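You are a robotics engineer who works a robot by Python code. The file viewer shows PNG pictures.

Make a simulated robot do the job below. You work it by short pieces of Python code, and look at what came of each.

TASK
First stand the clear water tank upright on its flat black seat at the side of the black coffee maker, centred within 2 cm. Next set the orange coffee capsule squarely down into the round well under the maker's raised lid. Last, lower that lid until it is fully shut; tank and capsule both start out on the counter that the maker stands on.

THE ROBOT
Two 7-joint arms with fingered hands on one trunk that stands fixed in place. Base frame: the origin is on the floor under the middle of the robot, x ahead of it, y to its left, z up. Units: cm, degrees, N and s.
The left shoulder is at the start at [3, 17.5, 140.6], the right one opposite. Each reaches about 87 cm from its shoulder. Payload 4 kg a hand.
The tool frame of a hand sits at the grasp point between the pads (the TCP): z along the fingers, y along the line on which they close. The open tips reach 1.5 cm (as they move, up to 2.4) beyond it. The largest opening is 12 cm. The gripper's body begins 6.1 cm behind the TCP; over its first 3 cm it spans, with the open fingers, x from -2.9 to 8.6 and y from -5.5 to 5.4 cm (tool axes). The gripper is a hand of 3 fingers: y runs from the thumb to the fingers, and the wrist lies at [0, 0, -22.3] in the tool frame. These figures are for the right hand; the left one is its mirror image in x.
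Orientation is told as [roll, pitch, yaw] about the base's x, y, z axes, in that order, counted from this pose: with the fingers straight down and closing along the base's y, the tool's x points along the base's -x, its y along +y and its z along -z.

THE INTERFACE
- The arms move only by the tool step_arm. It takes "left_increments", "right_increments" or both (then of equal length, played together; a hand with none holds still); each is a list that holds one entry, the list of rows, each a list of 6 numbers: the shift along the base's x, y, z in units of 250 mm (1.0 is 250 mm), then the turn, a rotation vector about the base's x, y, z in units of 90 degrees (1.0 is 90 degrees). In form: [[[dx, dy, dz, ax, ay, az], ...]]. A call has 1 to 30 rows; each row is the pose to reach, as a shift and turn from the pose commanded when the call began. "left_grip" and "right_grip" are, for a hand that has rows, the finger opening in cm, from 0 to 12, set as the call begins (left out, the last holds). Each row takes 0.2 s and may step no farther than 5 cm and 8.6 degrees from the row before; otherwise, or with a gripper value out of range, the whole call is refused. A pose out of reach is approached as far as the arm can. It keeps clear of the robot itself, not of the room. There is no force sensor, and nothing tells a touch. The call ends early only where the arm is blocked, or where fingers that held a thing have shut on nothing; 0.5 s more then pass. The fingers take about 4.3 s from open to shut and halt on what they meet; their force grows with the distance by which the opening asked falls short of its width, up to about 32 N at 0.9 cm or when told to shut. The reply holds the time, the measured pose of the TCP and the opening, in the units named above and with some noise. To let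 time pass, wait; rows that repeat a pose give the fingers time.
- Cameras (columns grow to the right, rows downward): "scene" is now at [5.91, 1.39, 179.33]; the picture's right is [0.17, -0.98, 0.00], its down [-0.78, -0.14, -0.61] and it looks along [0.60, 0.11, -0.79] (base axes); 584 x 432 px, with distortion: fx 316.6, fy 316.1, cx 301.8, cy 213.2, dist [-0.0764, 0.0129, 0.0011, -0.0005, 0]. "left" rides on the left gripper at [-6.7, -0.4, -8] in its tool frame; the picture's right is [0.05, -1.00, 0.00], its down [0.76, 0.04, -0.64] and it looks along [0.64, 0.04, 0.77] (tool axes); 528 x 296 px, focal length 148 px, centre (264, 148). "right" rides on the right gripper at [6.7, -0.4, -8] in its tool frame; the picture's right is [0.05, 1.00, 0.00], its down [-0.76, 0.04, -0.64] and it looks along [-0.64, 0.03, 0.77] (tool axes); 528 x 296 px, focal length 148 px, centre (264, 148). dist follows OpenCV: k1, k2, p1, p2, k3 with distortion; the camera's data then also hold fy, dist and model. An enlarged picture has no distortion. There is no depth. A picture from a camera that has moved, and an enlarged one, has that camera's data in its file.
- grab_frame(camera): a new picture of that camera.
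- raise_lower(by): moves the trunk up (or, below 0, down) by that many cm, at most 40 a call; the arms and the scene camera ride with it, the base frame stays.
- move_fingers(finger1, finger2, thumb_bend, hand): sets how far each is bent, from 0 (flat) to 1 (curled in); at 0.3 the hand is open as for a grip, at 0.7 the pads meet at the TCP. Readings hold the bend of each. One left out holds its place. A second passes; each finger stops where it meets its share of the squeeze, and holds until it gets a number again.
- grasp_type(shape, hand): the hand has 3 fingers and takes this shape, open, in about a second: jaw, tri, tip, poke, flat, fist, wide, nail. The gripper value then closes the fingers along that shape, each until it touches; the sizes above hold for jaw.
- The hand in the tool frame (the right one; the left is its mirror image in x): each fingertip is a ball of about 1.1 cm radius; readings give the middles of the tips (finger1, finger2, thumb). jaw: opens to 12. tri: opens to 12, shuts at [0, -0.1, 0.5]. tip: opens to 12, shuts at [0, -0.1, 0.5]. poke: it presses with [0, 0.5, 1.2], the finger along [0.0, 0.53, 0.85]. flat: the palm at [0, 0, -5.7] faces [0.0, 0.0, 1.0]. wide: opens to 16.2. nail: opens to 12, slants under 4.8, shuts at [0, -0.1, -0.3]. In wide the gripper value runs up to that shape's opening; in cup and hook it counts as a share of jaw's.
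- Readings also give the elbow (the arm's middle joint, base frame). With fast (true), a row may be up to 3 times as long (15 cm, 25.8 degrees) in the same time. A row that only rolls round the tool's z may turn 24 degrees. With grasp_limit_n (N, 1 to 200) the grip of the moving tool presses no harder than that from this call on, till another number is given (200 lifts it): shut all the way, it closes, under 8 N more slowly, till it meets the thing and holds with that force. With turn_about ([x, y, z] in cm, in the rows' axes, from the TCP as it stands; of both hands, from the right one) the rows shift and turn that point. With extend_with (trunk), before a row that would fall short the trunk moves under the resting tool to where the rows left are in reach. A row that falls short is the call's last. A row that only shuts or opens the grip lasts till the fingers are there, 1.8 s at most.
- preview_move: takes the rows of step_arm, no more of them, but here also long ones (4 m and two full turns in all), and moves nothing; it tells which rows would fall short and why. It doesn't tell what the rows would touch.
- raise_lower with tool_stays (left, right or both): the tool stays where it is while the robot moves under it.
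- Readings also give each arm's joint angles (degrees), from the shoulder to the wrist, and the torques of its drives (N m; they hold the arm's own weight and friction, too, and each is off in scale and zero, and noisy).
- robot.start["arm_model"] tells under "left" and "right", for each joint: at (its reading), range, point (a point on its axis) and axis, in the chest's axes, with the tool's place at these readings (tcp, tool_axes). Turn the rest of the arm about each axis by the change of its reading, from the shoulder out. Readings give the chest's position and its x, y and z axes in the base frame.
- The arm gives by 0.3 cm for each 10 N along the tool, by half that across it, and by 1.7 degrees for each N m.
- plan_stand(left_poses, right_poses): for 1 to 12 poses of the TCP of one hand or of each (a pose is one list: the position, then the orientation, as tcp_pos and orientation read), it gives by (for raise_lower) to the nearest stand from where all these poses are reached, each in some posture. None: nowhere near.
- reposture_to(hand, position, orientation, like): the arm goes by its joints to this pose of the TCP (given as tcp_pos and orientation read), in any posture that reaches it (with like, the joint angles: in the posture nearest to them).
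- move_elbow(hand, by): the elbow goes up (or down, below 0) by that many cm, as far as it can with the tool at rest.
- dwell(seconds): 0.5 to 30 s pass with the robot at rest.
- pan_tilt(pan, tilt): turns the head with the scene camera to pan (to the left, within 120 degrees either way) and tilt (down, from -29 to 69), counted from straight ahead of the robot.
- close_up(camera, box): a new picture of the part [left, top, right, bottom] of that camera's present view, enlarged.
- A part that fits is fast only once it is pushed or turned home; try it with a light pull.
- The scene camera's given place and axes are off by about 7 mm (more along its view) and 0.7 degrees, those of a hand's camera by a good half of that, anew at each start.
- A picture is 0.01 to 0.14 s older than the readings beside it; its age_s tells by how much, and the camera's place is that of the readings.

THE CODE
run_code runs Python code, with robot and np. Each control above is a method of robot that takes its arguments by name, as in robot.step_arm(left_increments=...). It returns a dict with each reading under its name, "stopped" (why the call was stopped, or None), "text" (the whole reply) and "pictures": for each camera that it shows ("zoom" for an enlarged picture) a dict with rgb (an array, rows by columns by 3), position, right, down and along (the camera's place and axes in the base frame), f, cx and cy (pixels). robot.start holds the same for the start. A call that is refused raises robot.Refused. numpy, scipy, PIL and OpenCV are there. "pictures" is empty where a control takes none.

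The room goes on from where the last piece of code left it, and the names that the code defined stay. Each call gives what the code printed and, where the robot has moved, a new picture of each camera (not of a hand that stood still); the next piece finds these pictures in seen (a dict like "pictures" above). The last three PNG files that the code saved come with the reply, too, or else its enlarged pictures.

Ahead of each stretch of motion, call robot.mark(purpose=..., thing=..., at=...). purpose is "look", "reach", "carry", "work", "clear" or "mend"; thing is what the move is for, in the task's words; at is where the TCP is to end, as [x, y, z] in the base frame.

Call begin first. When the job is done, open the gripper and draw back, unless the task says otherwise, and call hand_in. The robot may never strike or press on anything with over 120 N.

Request:
begin()

```text
The code runs in /workdir/runs/start0.
clock: 0.0
left_tcp_pos: [33.97, 28.99, 155.42]
left_orientation: [0.1, 0.0, 0.0]
left_width: 11.99
left_shape: jaw
left_bend: [0.3, 0.3, 0.3]
left_fingertips: [[-1.54, 7.02, 0.48], [1.49, 7.15, 0.6], [0.07, -7.2, 0.29]]
left_joint angles: [11.9, -5.3, 13.8, 92.0, -18.8, 93.7, 90.7]
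left_joint torques: [-1.75, -9.13, 2.53, -5.5, -0.05, -0.03, 0.02]
left_elbow: [3.69, 28.43, 172.22]
right_tcp_pos: [44.01, -7.9, 147.98]
right_orientation: [0.0, 0.0, 0.0]
right_width: 12.0
right_shape: jaw
right_bend: [0.3, 0.3, 0.3]
right_fingertips: [[1.46, 6.99, 0.53], [-1.54, 6.99, 0.44], [-0.07, -7.25, 0.29]]
right_joint angles: [-23.3, 20.0, 2.3, 86.7, -18.9, 82.7, -60.5]
right_joint torques: [-2.9, -10.93, 3.47, -6.5, 0.09, -0.03, -0.02]
right_elbow: [16.6, -21.94, 170.74]
trunk travel left (down, up): [-46.8, 7.2]
chest position: [0.09, 0.08, 140.55]
chest axes: [[1.0, -0.0002, -0.0003], [0.0002, 1.0, 0.0], [0.0003, 0.0, 1.0]]
head pan, tilt: [10.0, 52.3]
at 0 s; pictures: scene, right, left
```

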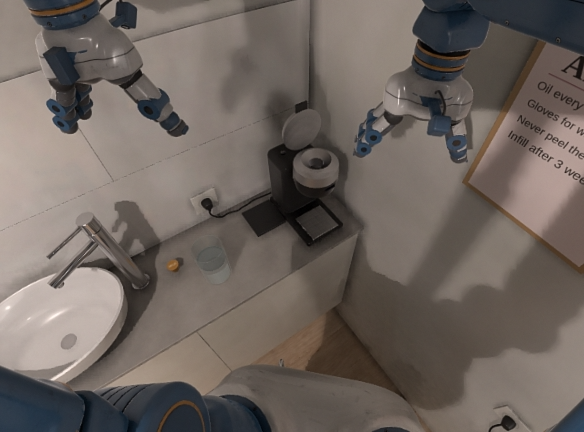

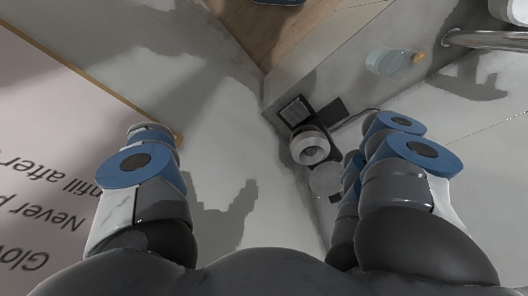

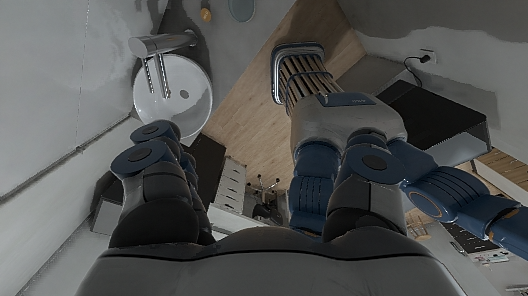

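```python
import numpy as np, cv2
from PIL import Image
print(robot.start.keys())
for k,p in robot.start['pictures'].items():
    print(k,{a:(b if a!='rgb' else b.shape) for a,b in p.items()})
print(robot.start['arm_model'])
Z={}
def zoom(cam,box,name):
    r=robot.close_up(camera=cam,box=box)
    p=r['pictures']['zoom']; Z[name]=p
    Image.fromarray(p['rgb']).save(name+'.png')
    print(name,{a:(b if a!='rgb' else b.shape) for a,b in p.items()})
    return p
zoom('scene',[230,95,370,255],'s_maker')
zoom('scene',[150,225,250,300],'s_tank')
zoom('right',[265,80,375,210],'r_maker')
```

```text
dict_keys(['stopped', 'text', 'clock', 'left_tcp_pos', 'left_orientation', 'left_width', 'left_shape', 'left_bend', 'left_fingertips', 'left_joint angles', 'left_joint torques', 'left_elbow', 'right_tcp_pos', 'right_orientation', 'right_width', 'right_shape', 'right_bend', 'right_fingertips', 'right_joint angles', 'right_joint torques', 'right_elbow', 'trunk travel left (down, up)', 'chest position', 'chest axes', 'head pan, tilt', 'pictures', 'arm_model'])
scene {'position': array([  5.91,   1.39, 179.33]), 'right': array([ 0.1735, -0.9848,  0.    ]), 'down': array([-0.7796, -0.1373, -0.611 ]), 'along': array([ 0.6018,  0.106 , -0.7916]), 'f': 316.6, 'cx': 301.8, 'cy': 213.2, 'fy': 316.1, 'dist': array([-0.0764,  0.0129,  0.0011, -0.0005,  0.    ]), 'model': 'radial', 'age_s': 0.124, 'rgb': (432, 584, 3)}
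right {'position': array([ 37.35,  -8.33, 155.88]), 'right': array([-5.290e-02,  9.986e-01, -1.000e-04]), 'down': array([0.764 , 0.0406, 0.6439]), 'along': array([ 0.643 ,  0.034 , -0.7651]), 'f': 148.0, 'cx': 264.0, 'cy': 148.0, 'age_s': 0.138, 'rgb': (296, 528, 3)}
left {'position': array([ 40.74,  28.71, 163.49]), 'right': array([-5.410e-02, -9.985e-01,  5.000e-04]), 'down': array([-0.7639,  0.0417,  0.6439]), 'along': array([-0.6431,  0.0345, -0.765 ]), 'f': 148.0, 'cx': 264.0, 'cy': 148.0, 'age_s': 0.131, 'rgb': (296, 528, 3)}
{'left': {'at': [11.91, -5.35, 13.81, 91.96, -18.8, 93.69, 90.68], 'range': [[-129.0, 129.0], [-84.0, 118.0], [-147.0, 147.0], [2.0, 147.0], [-164.0, 164.0], [-115.0, 115.0], [-172.0, 172.0]], 'point': [[2.96, 12.01, -15.01], [2.96, 17.5, 0.02], [2.05, 20.72, 9.42], [3.5, 28.25, 31.72], [13.1, 29.3, 35.75], [33.95, 29.05, 37.11], [33.95, 29.05, 30.11]], 'axis': [[-0.0003, 0.3429, 0.9394], [-0.2063, 0.9192, -0.3355], [0.0915, -0.3233, -0.9419], [0.0323, 0.9463, -0.3217], [-0.9978, 0.012, -0.0647], [0.012, 0.9999, -0.0001], [-0.0003, 0.0001, 1.0]], 'slides': [False, False, False, False, False, False, False], 'tcp': [33.95, 29.04, 14.85], 'tool_axes': [[-1.0, 0.0002, -0.0003], [0.0002, 1.0, -0.0001], [0.0003, -0.0001, -1.0]]}, 'right': {'at': [-23.33, 20.05, 2.28, 86.67, -18.95, 82.67, -60.46], 'range': [[-129.0, 129.0], [-84.0, 118.0], [-147.0, 147.0], [2.0, 147.0], [-164.0, 164.0], [-115.0, 115.0], [-172.0, 172.0]], 'point': [[2.96, -12.02, -15.01], [2.96, -17.51, 0.02], [6.1, -19.45, 9.3], [16.47, -22.18, 30.29], [25.91, -18.18, 32.41], [43.94, -7.96, 29.75], [43.94, -7.96, 22.75]], 'axis': [[0.0003, 0.3429, -0.9394], [-0.3961, 0.8626, 0.3148], [0.3145, -0.1946, 0.9291], [-0.4302, 0.8433, 0.3223], [0.863, 0.4889, -0.1273], [-0.4929, 0.8701, 0.0002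], [0.0002, 0.0003, -1.0]], 'slides': [False, False, False, False, False, False, False], 'tcp': [43.94, -7.96, 7.49], 'tool_axes': [[-1.0, 0.0002, -0.0002], [0.0002, 1.0, 0.0003], [0.0002, 0.0003, -1.0]]}}
s_maker {'position': array([  5.91,   1.39, 179.33]), 'right': array([ 0.1735, -0.9848,  0.    ]), 'down': array([-0.7796, -0.1373, -0.611 ]), 'along': array([ 0.6018,  0.106 , -0.7916]), 'f': 851.1, 'cx': 296.7, 'cy': 323.2, 'age_s': 0.124, 'rgb': (436, 584, 3)}
s_tank {'position': array([  5.91,   1.39, 179.33]), 'right': array([ 0.1735, -0.9848,  0.    ]), 'down': array([-0.7796, -0.1373, -0.611 ]), 'along': array([ 0.6018,  0.106 , -0.7916]), 'f': 1789.2, 'cx': 876.9, 'cy': -66.1, 'age_s': 0.124, 'rgb': (436, 584, 3)}
r_maker {'position': array([ 37.35,  -8.33, 155.88]), 'right': array([-5.290e-02,  9.986e-01, -1.000e-04]), 'down': array([0.764 , 0.0406, 0.6439]), 'along': array([ 0.643 ,  0.034 , -0.7651]), 'f': 337.1, 'cx': 136.5, 'cy': 154.8, 'age_s': 0.138, 'rgb': (296, 528, 3)}
at 0 s; pictures: s_maker.png, s_tank.png, r_maker.png
```

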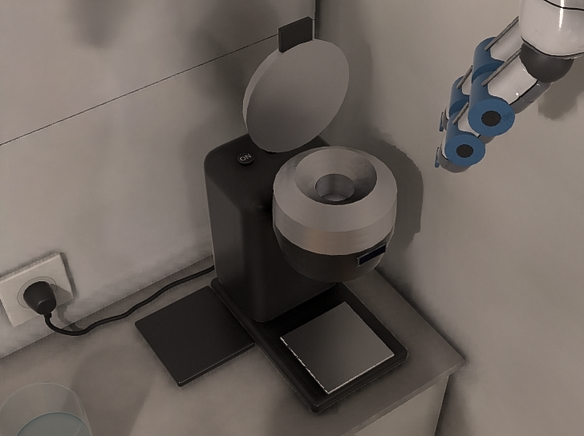

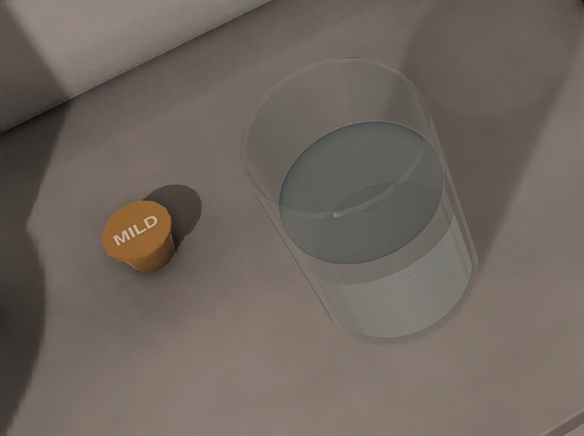

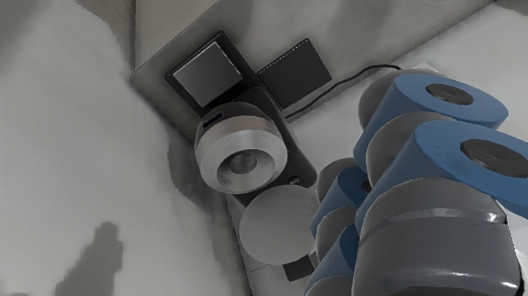

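```python
zoom('right',[355,35,435,85],'r_tank')
zoom('left',[190,0,270,45],'l_tank')
zoom('right',[272,88,357,136],'r_base')
```

```text
r_tank {'position': array([ 37.35,  -8.33, 155.88]), 'right': array([-5.290e-02,  9.986e-01, -1.000e-04]), 'down': array([0.764 , 0.0406, 0.6439]), 'along': array([ 0.643 ,  0.034 , -0.7651]), 'f': 876.4, 'cx': -511.5, 'cy': 669.0, 'age_s': 0.138, 'rgb': (296, 528, 3)}
l_tank {'position': array([ 40.74,  28.71, 163.49]), 'right': array([-5.410e-02, -9.985e-01,  5.000e-04]), 'down': array([-0.7639,  0.0417,  0.6439]), 'along': array([-0.6431,  0.0345, -0.765 ]), 'f': 973.7, 'cx': 487.6, 'cy': 973.5, 'age_s': 0.131, 'rgb': (296, 528, 3)}
r_base {'position': array([ 37.35,  -8.33, 155.88]), 'right': array([-5.290e-02,  9.986e-01, -1.000e-04]), 'down': array([0.764 , 0.0406, 0.6439]), 'along': array([ 0.643 ,  0.034 , -0.7651]), 'f': 912.9, 'cx': -47.4, 'cy': 370.0, 'age_s': 0.138, 'rgb': (296, 528, 3)}
at 0 s; pictures: r_tank.png, l_tank.png, r_base.png
```

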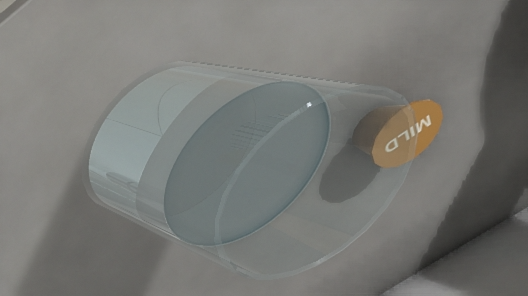

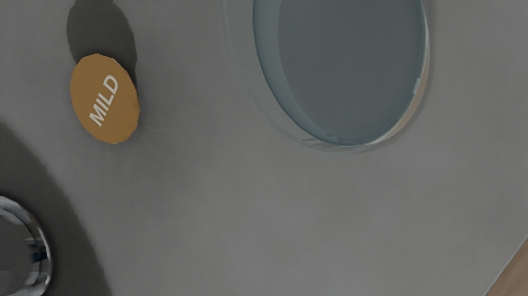

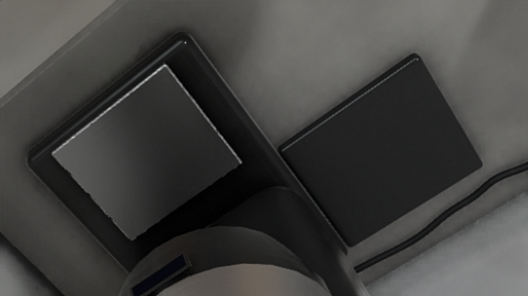

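```python
zoom('scene',[235,185,350,255],'s_base')
zoom('scene',[260,95,350,200],'s_head')
zoom('right',[280,125,350,208],'r_head')
```

```text
s_base {'position': array([  5.91,   1.39, 179.33]), 'right': array([ 0.1735, -0.9848,  0.    ]), 'down': array([-0.7796, -0.1373, -0.611 ]), 'along': array([ 0.6018,  0.106 , -0.7916]), 'f': 1602.1, 'cx': 339.1, 'cy': 183.4, 'age_s': 0.124, 'rgb': (436, 584, 3)}
s_head {'position': array([  5.91,   1.39, 179.33]), 'right': array([ 0.1735, -0.9848,  0.    ]), 'down': array([-0.7796, -0.1373, -0.611 ]), 'along': array([ 0.6018,  0.106 , -0.7916]), 'f': 1293.5, 'cx': 278.4, 'cy': 490.4, 'age_s': 0.124, 'rgb': (436, 584, 3)}
r_head {'position': array([ 37.35,  -8.33, 155.88]), 'right': array([-5.290e-02,  9.986e-01, -1.000e-04]), 'down': array([0.764 , 0.0406, 0.6439]), 'along': array([ 0.643 ,  0.034 , -0.7651]), 'f': 527.9, 'cx': 82.1, 'cy': 82.0, 'age_s': 0.138, 'rgb': (296, 528, 3)}
at 0 s; pictures: s_base.png, s_head.png, r_head.png
```

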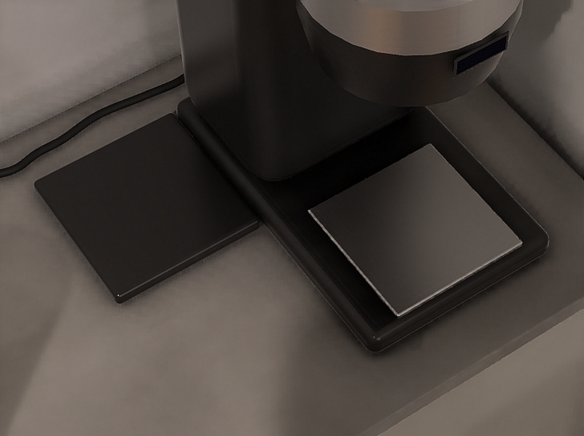

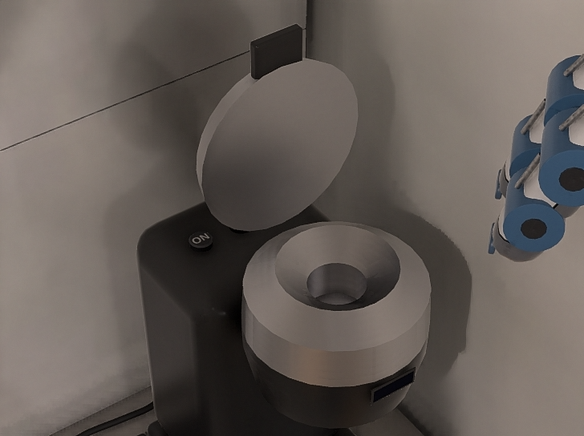

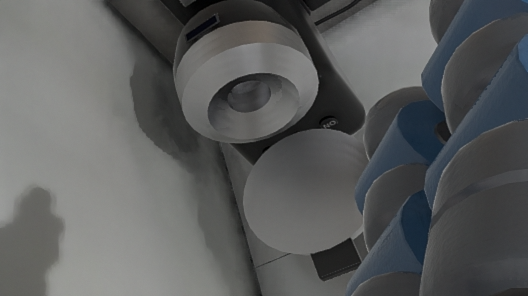

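```python
def ray(p,u,v):
    if isinstance(p,str): p=Z[p]
    if 'dist' in p:
        K=np.array([[p['f'],0,p['cx']],[0,p['fy'],p['cy']],[0,0,1]])
        x,y=cv2.undistortPoints(np.array([[[u,v]]],float),K,np.array(p['dist']))[0,0]
    else:
        x,y=(u-p['cx'])/p['f'],(v-p['cy'])/p['f']
    d=np.array(p['along'])+x*np.array(p['right'])+y*np.array(p['down'])
    return np.array(p['position'],float),d/np.linalg.norm(d)
def tri(*obs):
    A=np.zeros((3,3));b=np.zeros(3);R=[ray(*o) for o in obs]
    for o,d in R:
        M=np.eye(3)-np.outer(d,d);A+=M;b+=M@o
    X=np.linalg.solve(A,b)
    return X,[round(float(np.linalg.norm(np.cross(X-o,d))),2) for o,d in R]
def onz(p,u,v,z):
    o,d=ray(p,u,v);return o+d*(z-o[2])/d[2]
def proj(p,X):
    if isinstance(p,str): p=Z[p]
    X=np.atleast_2d(X)-np.array(p['position'])
    x=X@np.array(p['right']);y=X@np.array(p['down']);z=X@np.array(p['along'])
    x=x/z;y=y/z
    if 'dist' in p:
        k1,k2,p1,p2,k3=p['dist'];r2=x*x+y*y;k=1+k1*r2+k2*r2*r2
        x,y=x*k+2*p1*x*y+p2*(r2+2*x*x),y*k+p1*(r2+2*y*y)+2*p2*x*y
    return np.c_[p['cx']+p['f']*x,p['cy']+p.get('fy',p['f'])*y]
np.set_printoptions(precision=2,suppress=True)
T={'seat_frontleft':[('s_base',118,297),('r_base',416,57)],
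'seat_backleft':[('s_base',35,183),('r_base',483,165)],
'seat_backright':[('s_base',172,113),('r_base',350,247)],
'seat_frontright':[('s_base',259,222),('r_base',281,152)],
'tray_fl':[('s_base',398,315),('r_base',165,65)],
'tray_bl':[('s_base',309,211),('r_base',241,162)],
'tray_br':[('s_base',431,144),('r_base',133,239)],
'tray_fr':[('s_base',522,243),('r_base',53,154)],
'ON':[('s_head',200,239),('r_head',329,124)],
'wellrim':[('s_head',337,266),('r_head',254,108)],
'wellin':[('s_head',337,284),('r_head',249,96)],
'tab_r':[('s_head',302,26),('r_head',320,278)],
'cap':[('s_tank',137,231),('r_tank',408,133),('l_tank',105,99)],
'cap2':[('s_tank',137,231),('r_tank',408,133)],
'cap3':[('s_tank',137,231),('l_tank',105,99)],
'water':[('s_tank',361,193),('r_tank',247,164)],
'corner':[('s_maker',466,362),('r_maker',134,72)],
}
for k,o in T.items(): print(k,*tri(*o))
```

```text
seat_frontleft [60.05 25.43 92.78] [0.04, 0.04]
seat_backleft [67.54 33.12 93.59] [0.02, 0.02]
seat_backright [75.   25.4  93.84] [0.01, 0.01]
seat_frontright [67.32 17.69 93.29] [0.13, 0.13]
tray_fl [60.72  7.36 94.68] [0.11, 0.11]
tray_bl [67.41 14.27 95.13] [0.08, 0.08]
tray_br [73.4   7.15 96.49] [0.18, 0.18]
tray_fr [67.45  0.38 95.03] [0.24, 0.24]
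ON [ 74.33  19.1  117.18] [0.13, 0.13]
wellrim [ 68.27   8.5  121.82] [0.09, 0.09]
wellin [ 68.25   8.44 120.26] [0.09, 0.09]
tab_r [ 74.59  12.12 134.54] [0.32, 0.32]
cap [44.1  48.69 93.54] [0.35, 0.3, 0.29]
cap2 [43.83 47.84 94.48] [0.17, 0.17]
cap3 [44.22 48.71 93.64] [0.28, 0.28]
water [ 45.08  34.41 100.55] [0.13, 0.13]
corner [65.25 -7.69 98.79] [0.46, 0.46]
at 0 s; pictures: none, as the robot has not moved
```

```python
S0=robot.start['pictures']
def up(p,name,s=3,box=None):
    im=Image.fromarray(p['rgb'] if isinstance(p,dict) else p)
    if box: im=im.crop(box)
    im.resize((int(im.width*s),int(im.height*s)),Image.LANCZOS).save(name+'.png')
up(S0['scene'],'a',2.4);up(S0['right'],'b',2.6);up(S0['left'],'c',2.6)
for z in (90,91,92):
    print(z,[onz('s_tank',0,131,z),onz('s_tank',272,0,z),onz('s_base',0,140,z),onz('s_base',178,58,z)],[onz('s_base',490,82,z),onz('s_base',584,178,z)])
    print([onz('s_base',*q,z+0.6) for q in [(118,297),(35,183),(172,113),(259,222)]])
    print([onz('r_base',*q,z+0.6) for q in [(416,57),(483,165),(350,247),(281,152)]])
```

```text
90 [array([50.72, 61.04, 90.  ]), array([62.34, 48.99, 90.  ]), array([73.47, 38.06, 90.  ]), array([83.42, 27.31, 90.  ])] [array([85.1 ,  3.99, 90.  ]), array([77.3, -3.6, 90. ])]
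[array([61.45, 26.06, 90.6 ]), array([69.71, 34.23, 90.6 ]), array([77.61, 26.31, 90.6 ]), array([69.11, 18.11, 90.6 ])]
[array([60.8 , 26.56, 90.6 ]), array([68.97, 35.09, 90.6 ]), array([76.97, 27.17, 90.6 ]), array([68.72, 18.92, 90.6 ])]
91 [array([50.22, 60.37, 91.  ]), array([61.71, 48.46, 91.  ]), array([72.72, 37.65, 91.  ]), array([82.55, 27.02, 91.  ])] [array([84.22,  3.96, 91.  ]), array([76.5 , -3.54, 91.  ])]
[array([60.82, 25.79, 91.6 ]), array([68.99, 33.86, 91.6 ]), array([76.8 , 26.03, 91.6 ]), array([68.4 , 17.92, 91.6 ])]
[array([60.44, 26.03, 91.6 ]), array([68.49, 34.42, 91.6 ]), array([76.36, 26.62, 91.6 ]), array([68.24, 18.5 , 91.6 ])]
92 [array([49.72, 59.7 , 92.  ]), array([61.08, 47.93, 92.  ]), array([71.96, 37.24, 92.  ]), array([81.69, 26.72, 92.  ])] [array([83.33,  3.93, 92.  ]), array([75.7 , -3.49, 92.  ])]
[array([60.19, 25.51, 92.6 ]), array([68.27, 33.49, 92.6 ]), array([75.99, 25.74, 92.6 ]), array([67.69, 17.73, 92.6 ])]
[array([60.08, 25.49, 92.6 ]), array([68.  , 33.76, 92.6 ]), array([75.76, 26.08, 92.6 ]), array([67.76, 18.08, 92.6 ])]
at 0 s; pictures: a.png, b.png, c.png
```

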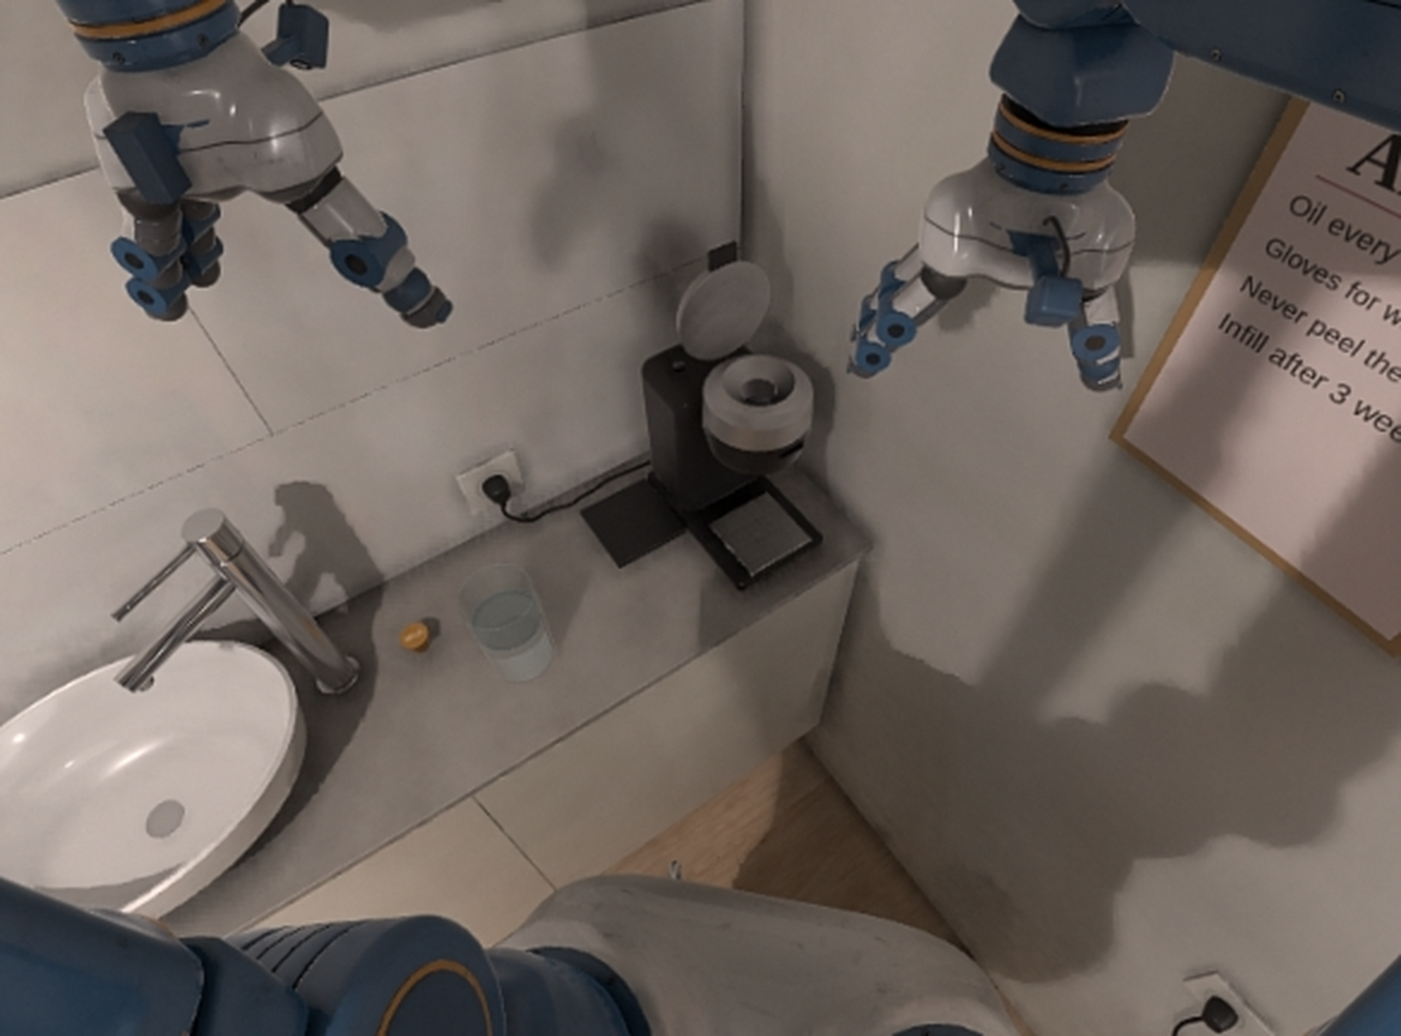

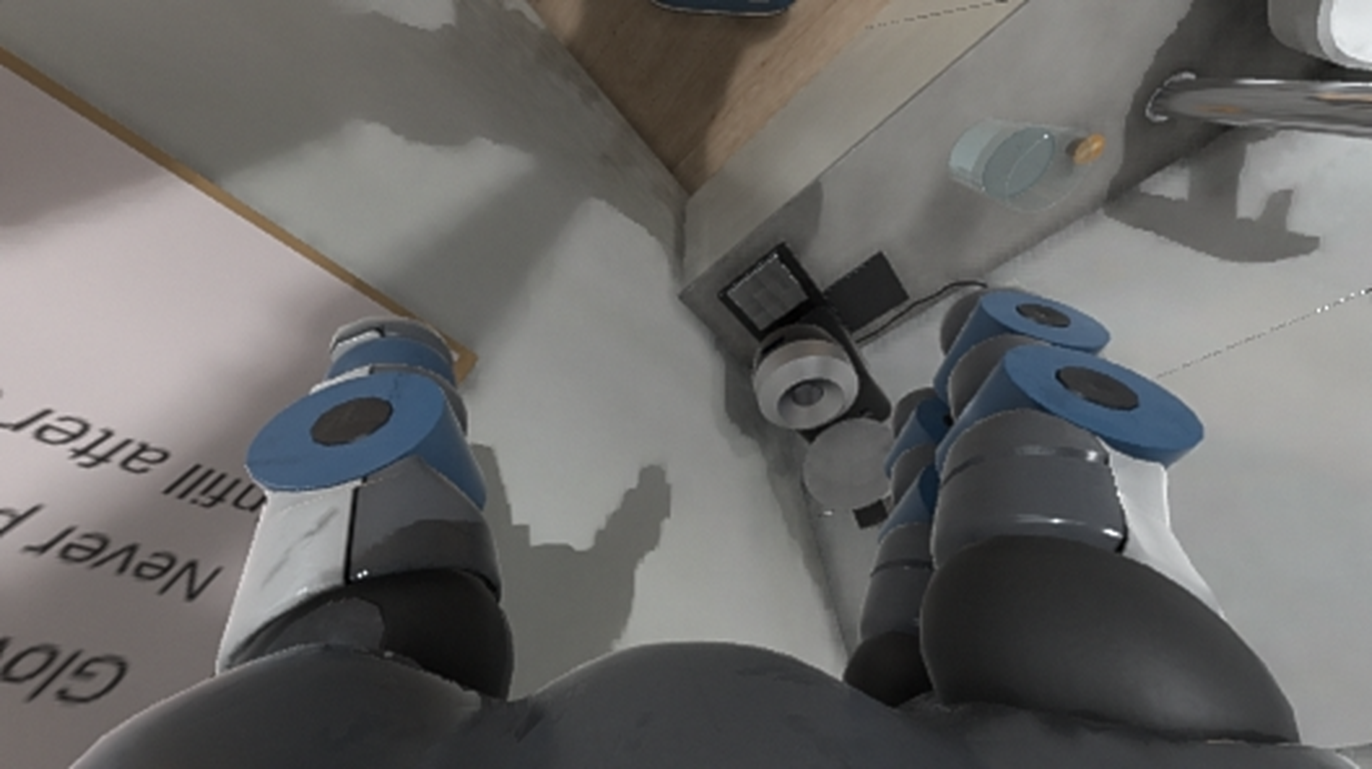

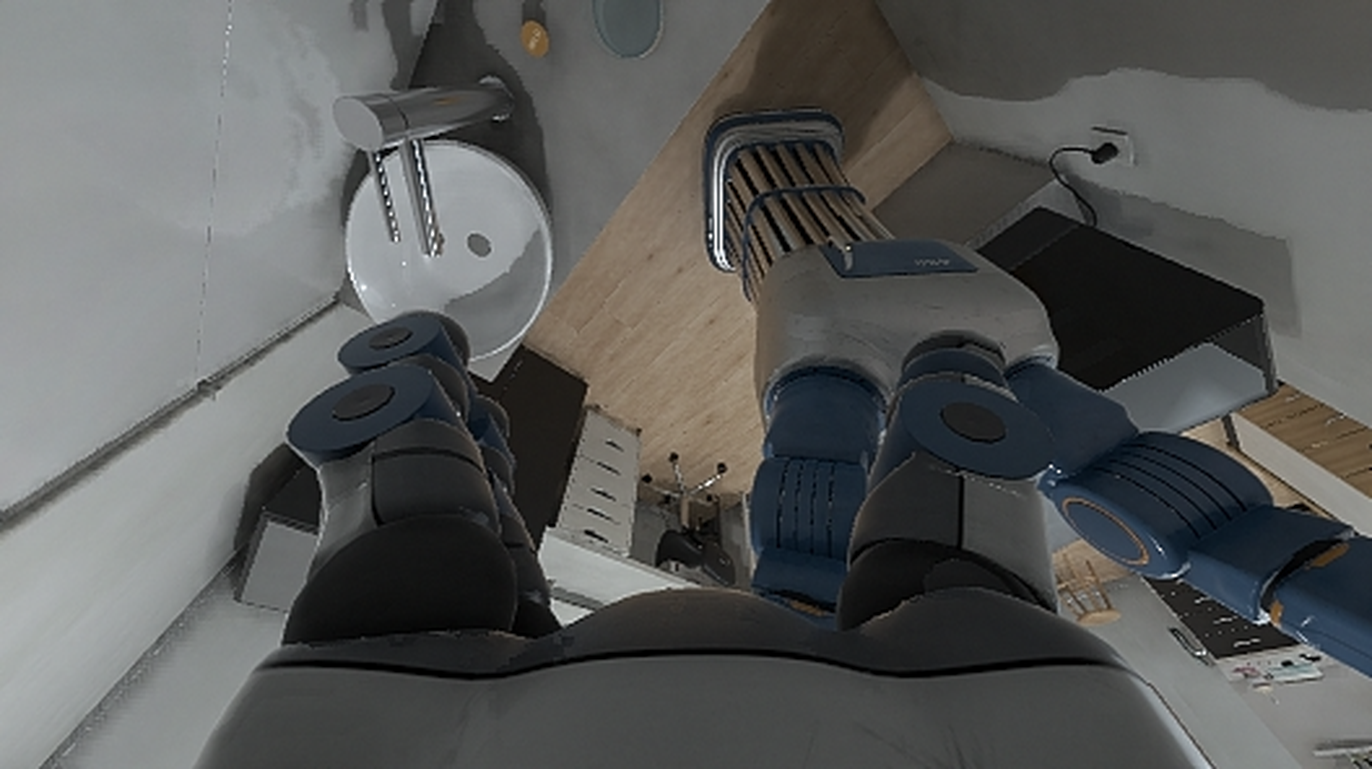

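```python
def zq(cam,c,name,w=None):
    W,H=(584,432) if cam=='scene' else (528,296)
    w=w or W/6; h=w*H/W
    l=min(max(c[0]-w/2,0),W-w);t=min(max(c[1]-h/2,0),H-h)
    p=robot.close_up(camera=cam,box=[int(l),int(t),int(l+w),int(t+h)])['pictures']['zoom'];Z[name]=p;return p
def sheet(names,fn,cols=2):
    W=max(Z[n]['rgb'].shape[1] for n in names);H=max(Z[n]['rgb'].shape[0] for n in names)
    W=600;H=450 if H>300 else 300
    rows=(len(names)+cols-1)//cols
    im=np.zeros((rows*H,cols*W,3),np.uint8)
    for i,n in enumerate(names):
        a=Z[n]['rgb'];im[i//cols*H:i//cols*H+a.shape[0],i%cols*W:i%cols*W+a.shape[1]]=a
    Image.fromarray(im).save(fn+'.png')
zq('scene',(75,240),'s_tap');zq('scene',(68,341),'s_drain');zq('scene',(463,182),'s_poster');zq('scene',(505,415),'s_sock')
sheet(['s_tap','s_drain','s_poster','s_sock'],'a')
zq('left',(150,55),'l_tap');zq('left',(170,92),'l_drain');zq('right',(182,138),'r_poster');zq('left',(427,57),'l_sock')
sheet(['l_tap','l_drain','r_poster','l_sock'],'b')
```

```text
at 0 s; pictures: a.png, b.png
```

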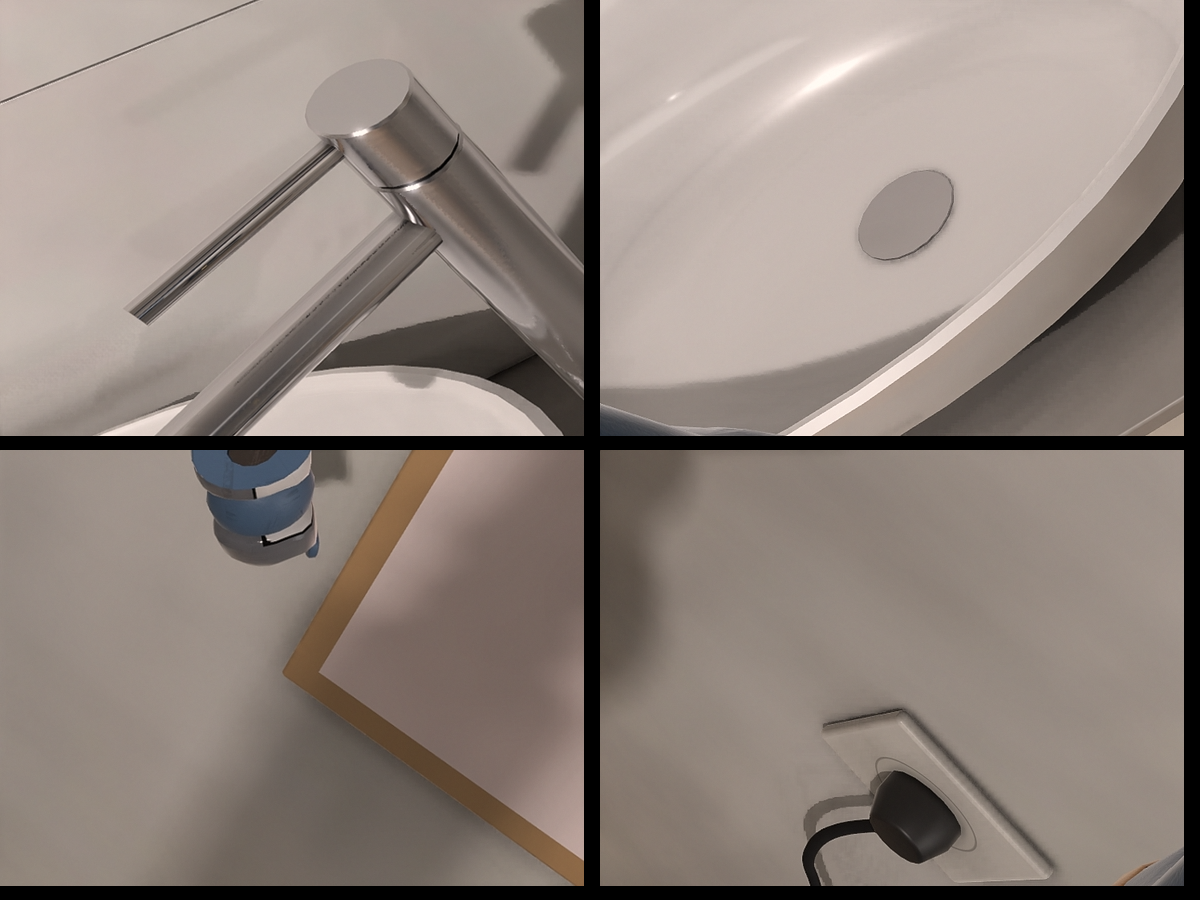

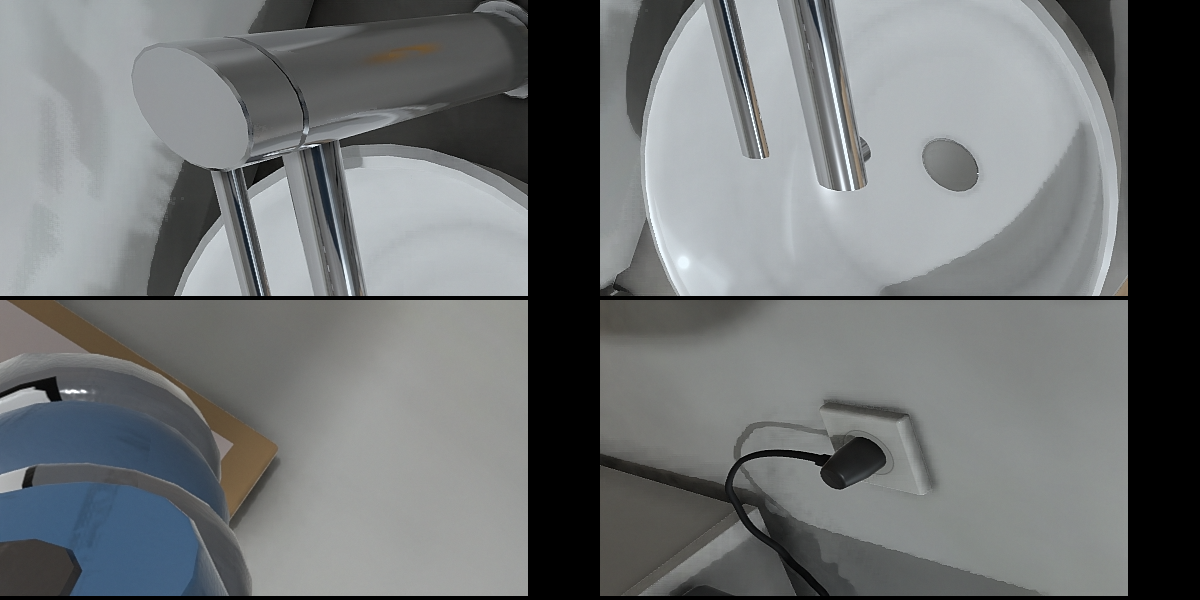

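```python
from scipy.optimize import least_squares
from scipy.spatial.transform import Rotation as Rot
CAM={'s':0,'r':1,'l':2}
corr=np.zeros((3,6))
def cp(name,c=None):
    c=corr if c is None else c
    p=Z[name];k=c[CAM[name[0]]]
    R=np.c_[p['right'],p['down'],p['along']]
    R2=R@Rot.from_rotvec(np.radians(k[3:])).as_matrix()
    q=dict(p);q['position']=np.array(p['position'])+R@k[:3];q['right'],q['down'],q['along']=R2.T
    return q
PT={k:T[k] for k in ['seat_frontleft','seat_backleft','seat_backright','seat_frontright','tray_fl','tray_bl','tray_br','tray_fr','ON','cap','wellin']}
PT['taptop']=[('s_tap',358,97),('l_tap',190,107)]
PT['drain']=[('s_drain',306,215),('l_drain',350,165)]
PT['poster']=[('s_poster',319,222),('r_poster',233,143)]
PT['sock_tl']=[('s_sock',302,262),('l_sock',303,118)]
PT['sock_bl']=[('s_sock',223,278),('l_sock',220,107)]
PT['sock_tr']=[('s_sock',448,428),('l_sock',321,194)]
LEV=[['seat_frontleft','seat_backleft','seat_backright','seat_frontright'],['tray_fl','tray_bl','tray_br','tray_fr'],['sock_tl','sock_tr']]
def ba(extra=None,verbose=True):
    global corr,XP
    names=list(PT)
    X0=np.array([tri(*[(cp(n),u,v) for n,u,v in PT[k]])[0] for k in names])
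    def res(x):
        c=x[:18].reshape(3,6);X=dict(zip(names,x[18:].reshape(-1,3)));r=[]
        sig=np.array([[.4,.4,.7,.4,.4,.4],[.25,.25,.35,.25,.25,.25],[.25,.25,.35,.25,.25,.25]])
        r+=list((c/sig).ravel());C={}
        for k in names:
            for n,u,v in PT[k]:
                if n not in C:C[n]=cp(n,c)
                r+=list((proj(C[n],X[k])[0]-[u,v])/max(1.0,C[n]['f']*0.0015))
        for g in LEV:
            z=np.array([X[k][2] for k in g]);r+=list((z-z.mean())/0.05)
        return np.array(r)
    s=least_squares(res,np.r_[corr.ravel(),X0.ravel()],loss='soft_l1')
    corr=s.x[:18].reshape(3,6);XP=dict(zip(names,s.x[18:].reshape(-1,3)))
    sd=np.sqrt(np.diag(np.linalg.inv(s.jac.T@s.jac)))
    print(corr,s.cost)
    if verbose:
      for i,k in enumerate(names): print(k,XP[k],sd[18+3*i:21+3*i],[np.round(proj(cp(n),XP[k])[0]-[u,v],1).tolist() for n,u,v in PT[k]])
ba()
```

```text
[[ 0.1   0.18  0.5  -0.07 -0.36 -0.33]
 [ 0.02 -0.02  0.17  0.08 -0.23  0.18]
 [-0.02  0.13 -0.25  0.02  0.12  0.04]] 5.159193345114688
seat_frontleft [60.95 26.35 90.52] [0.58 0.48 1.33] [[1.1, 0.4], [0.4, 0.2]]
seat_backleft [69.11 34.73 90.53] [0.7  0.59 1.34] [[-1.4, -0.2], [-0.5, -0.1]]
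seat_backright [77.05 26.82 90.52] [0.83 0.5  1.34] [[-0.1, -0.3], [-0.1, -0.1]]
seat_frontright [68.76 18.63 90.52] [0.7  0.41 1.34] [[-0.3, -1.5], [-0.1, -0.4]]
tray_fl [61.73  7.86 92.31] [0.59 0.35 1.3 ] [[0.6, 0.6], [0.2, 0.2]]
tray_bl [68.9  15.11 92.31] [0.71 0.4  1.3 ] [[0.2, -0.2], [0.1, -0.1]]
tray_br [76.08  8.04 92.32] [0.83 0.39 1.3 ] [[-1.9, -0.1], [-0.6, -0.0]]
tray_fr [68.91  0.73 92.31] [0.72 0.38 1.3 ] [[0.2, -0.9], [0.0, -0.3]]
ON [ 76.32  20.25 114.88] [0.81 0.45 0.92] [[0.0, 0.0], [0.0, 0.0]]
cap [44.22 49.21 92.49] [0.38 0.65 1.21] [[-1.1, 0.9], [0.1, 0.3], [0.3, -0.1]]
wellin [ 70.15   9.21 117.92] [0.74 0.36 0.87] [[0.2, 0.9], [0.1, 0.3]]
taptop [ 38.08  57.98 122.63] [0.31 0.73 0.72] [[1.0, 0.2], [-0.2, 0.2]]
drain [16.55 68.6  91.85] [0.46 0.91 1.16] [[0.2, 0.0], [-0.1, 0.1]]
poster [ 54.08 -23.56 133.58] [0.8  0.73 0.97] [[0.4, -0.3], [0.1, -0.1]]
sock_tl [ 25.6  -55.69  76.05] [0.44 1.42 1.9 ] [[0.9, 0.8], [-0.6, -0.9]]
sock_bl [ 25.43 -55.37  68.09] [0.45 1.44 2.08] [[-1.1, 1.0], [0.4, -0.2]]
sock_tr [ 19.51 -61.3   76.03] [0.48 1.53 1.9 ] [[-0.1, -1.6], [0.2, 1.2]]
at 0 s; pictures: none, as the robot has not moved
```

```python
def circ_fit(obs,x0,fixz=None):
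    def res(x):
        r=[]
        for n,pts in obs.items():
            c=cp(n)
            for u,v in pts:
                P=onz(c,u,v,x[2] if fixz is None else fixz);r.append(np.hypot(*(P[:2]-x[:2]))-x[3])
        return r
    s=least_squares(res,x0);return s.x,np.std(s.fun).round(3)
rim={'s_tank':[(241,150),(262,96),(300,68),(355,57),(400,72),(428,112),(280,210),(250,182)],'r_tank':[(365,85),(405,98),(414,140),(382,215),(330,259),(270,279),(230,263)],'l_tank':[(222,0),(232,62),(262,115),(300,143),(345,153)]}
print('rim',circ_fit(rim,[45,35,104,4.5]))
print('bot',circ_fit({'s_tank':[(340,328),(385,343),(430,334),(465,303),(478,262)],'r_tank':[(85,180),(95,135),(130,90),(175,63)]},[45,35,90,4.5]))
print('water',circ_fit({'s_tank':[(280,205),(305,150),(375,121),(425,136),(444,180),(410,240),(345,265),(297,248)],'r_tank':[(165,205),(200,135),(295,82),(330,120),(290,200),(205,246)]},[45,35,99,4.5]))
print('cap',circ_fit({'s_tank':[(103,238),(115,212),(145,200),(171,222),(160,249),(128,262)],'l_tank':[(71,85),(95,54),(130,75),(139,112),(117,144),(82,125)],'r_tank':[(372,152),(443,113),(388,167),(428,100)]},[45,49,93,2]))
print('headtop',circ_fit({'s_head':[(276,268),(295,235),(340,222),(385,237),(400,268),(380,299),(337,311),(293,298)],'r_head':[(208,112),(225,83),(260,73),(292,85),(300,108),(283,133),(250,143),(218,133)]},[70,9,120,4]))
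print('headwide',circ_fit({'s_head':[(242,290),(262,330),(335,352),(405,333),(431,288)],'r_head':[(181,100),(195,62),(250,44),(300,55),(318,88)]},[70,9,118,6]))
print('well',circ_fit({'s_head':[(307,285),(317,269),(337,263),(358,269),(367,285),(337,305)],'r_head':[(228,97),(250,80),(271,93),(250,112)]},[70,9,118,2]))
for n,q in [('s_tank',(0,131)),('s_tank',(272,0)),('s_base',(0,140)),('s_base',(178,58)),('s_base',(490,82)),('s_base',(584,178)),('s_base',(365,436)),('s_base',(584,298)),('s_tank',(535,436))]:print(n,q,onz(cp(n),*q,90))
zq('scene',(315,165),'s_well');zq('scene',(302,128),'s_lid');zq('right',(312,152),'r_well');zq('right',(325,183),'r_lid')
sheet(['s_well','s_lid','r_well','r_lid'],'a')
zq('scene',(174,266),'s_cap',w=40);zq('right',(417,58),'r_cap',w=40);sheet(['s_cap','r_cap'],'b')
```

```text
rim (array([ 45.66,  35.41, 104.33,   4.47]), np.float64(0.071))
bot (array([45.64, 35.32, 90.38,  4.33]), np.float64(0.09))
water (array([45.66, 35.35, 98.92,  4.09]), np.float64(0.109))
cap (array([44.24, 49.18, 92.52,  1.83]), np.float64(0.056))
headtop (array([ 70.17,   9.22, 119.75,   4.29]), np.float64(0.169))
headwide (array([ 70.9 ,   9.35, 117.22,   6.54]), np.float64(0.227))
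well (array([ 70.08,   9.18, 118.07,   2.04]), np.float64(0.036))
s_tank (0, 131) [50.01 61.12 90.  ]
s_tank (272, 0) [61.65 49.22 90.  ]
s_base (0, 140) [72.78 38.43 90.  ]
s_base (178, 58) [82.73 27.82 90.  ]
s_base (490, 82) [84.56  4.68 90.  ]
s_base (584, 178) [76.88 -2.92 90.  ]
s_base (365, 436) [54.04  8.68 90.  ]
s_base (584, 298) [66.81 -3.83 90.  ]
s_tank (535, 436) [38.01 25.28 90.  ]
at 0 s; pictures: a.png, b.png
```

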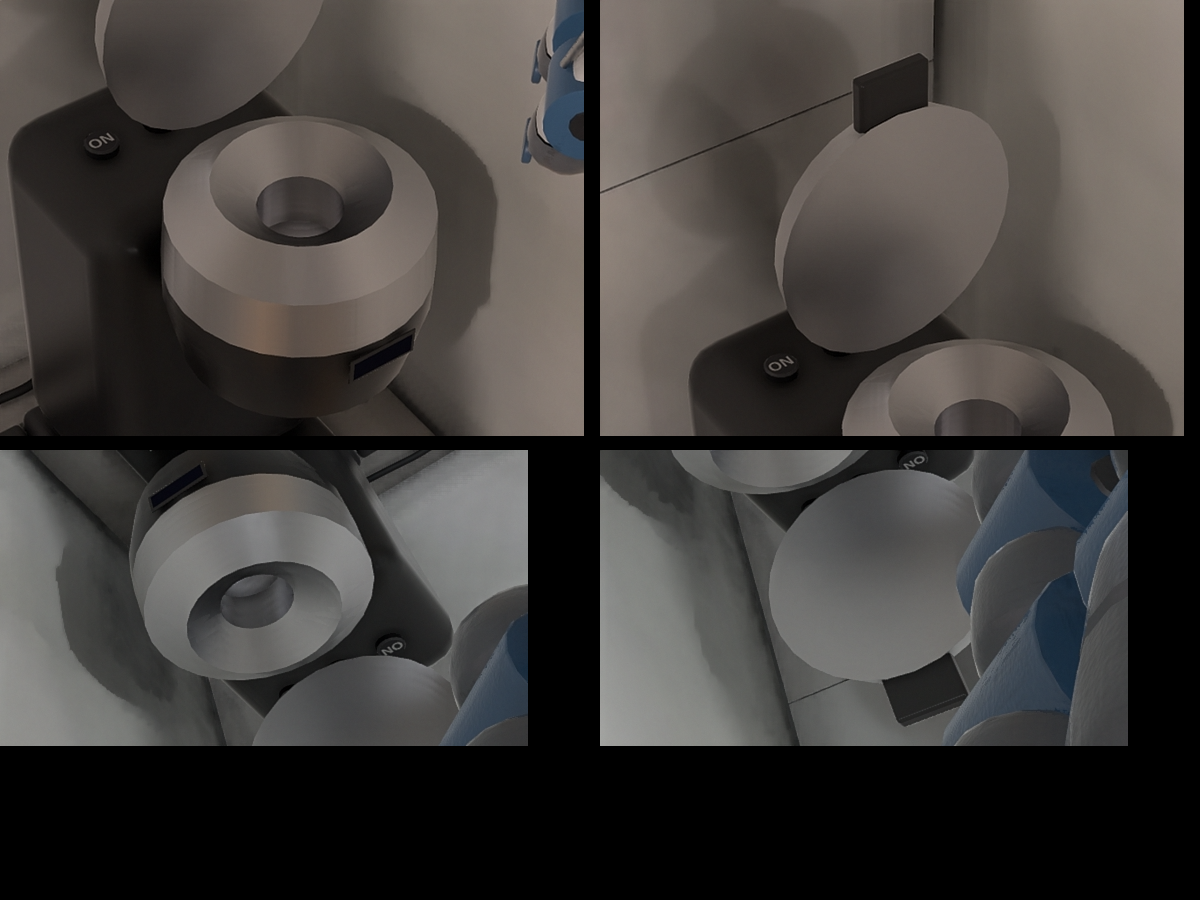

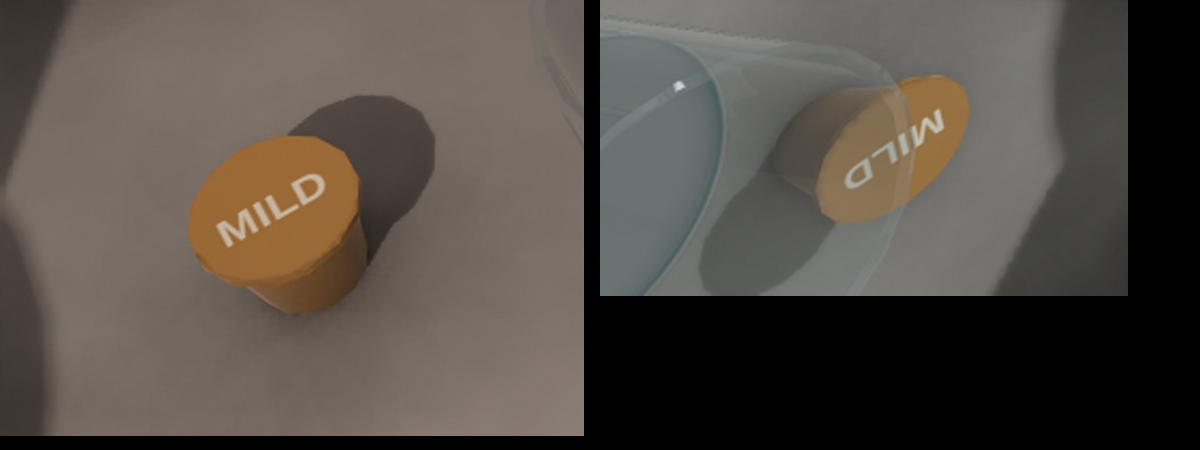

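```python
U=np.array([1,-1,0])/2**.5;W=np.array([1,1,0])/2**.5;UP=np.array([0,0,1.])
def uw(P):P=np.asarray(P);return np.array([P@U,P@W,P[2]])
def xy(u,w,z):return u*U+w*W+z*UP
def onw(p,u,v,w):
    o,d=ray(p,u,v);return o+d*(w-o@W)/(d@W)
def tc(*obs):return tri(*[(cp(n),u,v) for n,u,v in obs])
for k,o in {'tabR':[('s_lid',328,61),('r_lid',300,271)],'tabL':[('s_lid',260,88),('r_lid',367,243)],'tabRb':[('s_lid',328,106),('r_lid',282,230)],'tabLb':[('s_lid',261,133),('r_lid',348,203)]}.items():
    X,e=tc(*o);print(k,uw(X),e)
print('socket',uw(onw(cp('s_maker'),61,252,78)),uw(onw(cp('s_maker'),13,326,78)),'plug',uw(onw(cp('s_maker'),42,300,75)))
for q in [(10,150),(25,125),(110,250),(140,252),(105,90)]:print(q,uw(onz(cp('s_well'),*q,114.4)))
R0=np.diag([-1.,1,-1])
def ori(r,p,y):return Rot.from_euler('xyz',[r,p,y],degrees=True)
cmdP=np.array([34.,29.,155.4]);cmdR=ori(0,0,0)
def row(P,R):return list((np.array(P)-cmdP)/25)+list(np.degrees((R*cmdR.inv()).as_rotvec())/90)
r=robot.preview_move(left_increments=[[row(*a) for a in [((39,32.5,132),ori(0,-50,5)),((41.5,34.7,108),ori(0,-50,5)),((45.4,35.4,101.9),ori(0,-50,5)),((47,34,106),ori(0,-50,5)),((68.7,26.6,105),ori(0,-50,-22)),((68.7,26.6,102.4),ori(0,-50,-22)),((58,30,114),ori(0,-45,-15)),((44.2,49.2,100),ori(0,-14,0)),((44.2,49.2,93),ori(0,-14,0)),((48,30,124),ori(0,-14,0)),((70.1,9.2,126),ori(0,-14,-10)),((70.1,9.2,121),ori(0,-14,-10))]]])
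print(r['text'])
zq('scene',(372,135),'s_f1');zq('scene',(165,115),'s_f2');zq('scene',(68,105),'s_f3');zq('scene',(452,135),'s_f4');sheet(['s_f1','s_f2','s_f3','s_f4'],'a')
```

```text
tabR [ 44.64  62.75 133.26] [0.03, 0.03]
tabL [ 41.35  63.03 133.01] [0.0, 0.0]
tabRb [ 44.84  62.98 130.87] [0.03, 0.03]
tabLb [ 41.41  63.1  130.78] [0.02, 0.02]
socket [ 19.08  78.   103.4 ] [10.62 78.   95.11] plug [ 14.53  75.   100.51]
(10, 150) [ 35.83  70.81 114.4 ]
(25, 125) [ 37.43  72.   114.4 ]
(110, 250) [ 36.15  61.96 114.4 ]
(140, 252) [ 37.26  61.02 114.4 ]
(105, 90) [ 42.24  71.98 114.4 ]
left hand would fall short: row 1, 2 (row 1: joint 4 at its end (1 is at the shoulder); short by 2.0 cm and 4.0 degrees; another posture of the arm reaches the last pose; with extend_with the robot looks for a place from which the rows are in reach)
left fingertips at the last pose, as now bent (base frame): [[72.9, 16.0, 120.9], [70.0, 16.5, 120.2], [68.9, 2.1, 120.7]]
at 0 s; pictures: scene, a.png
```

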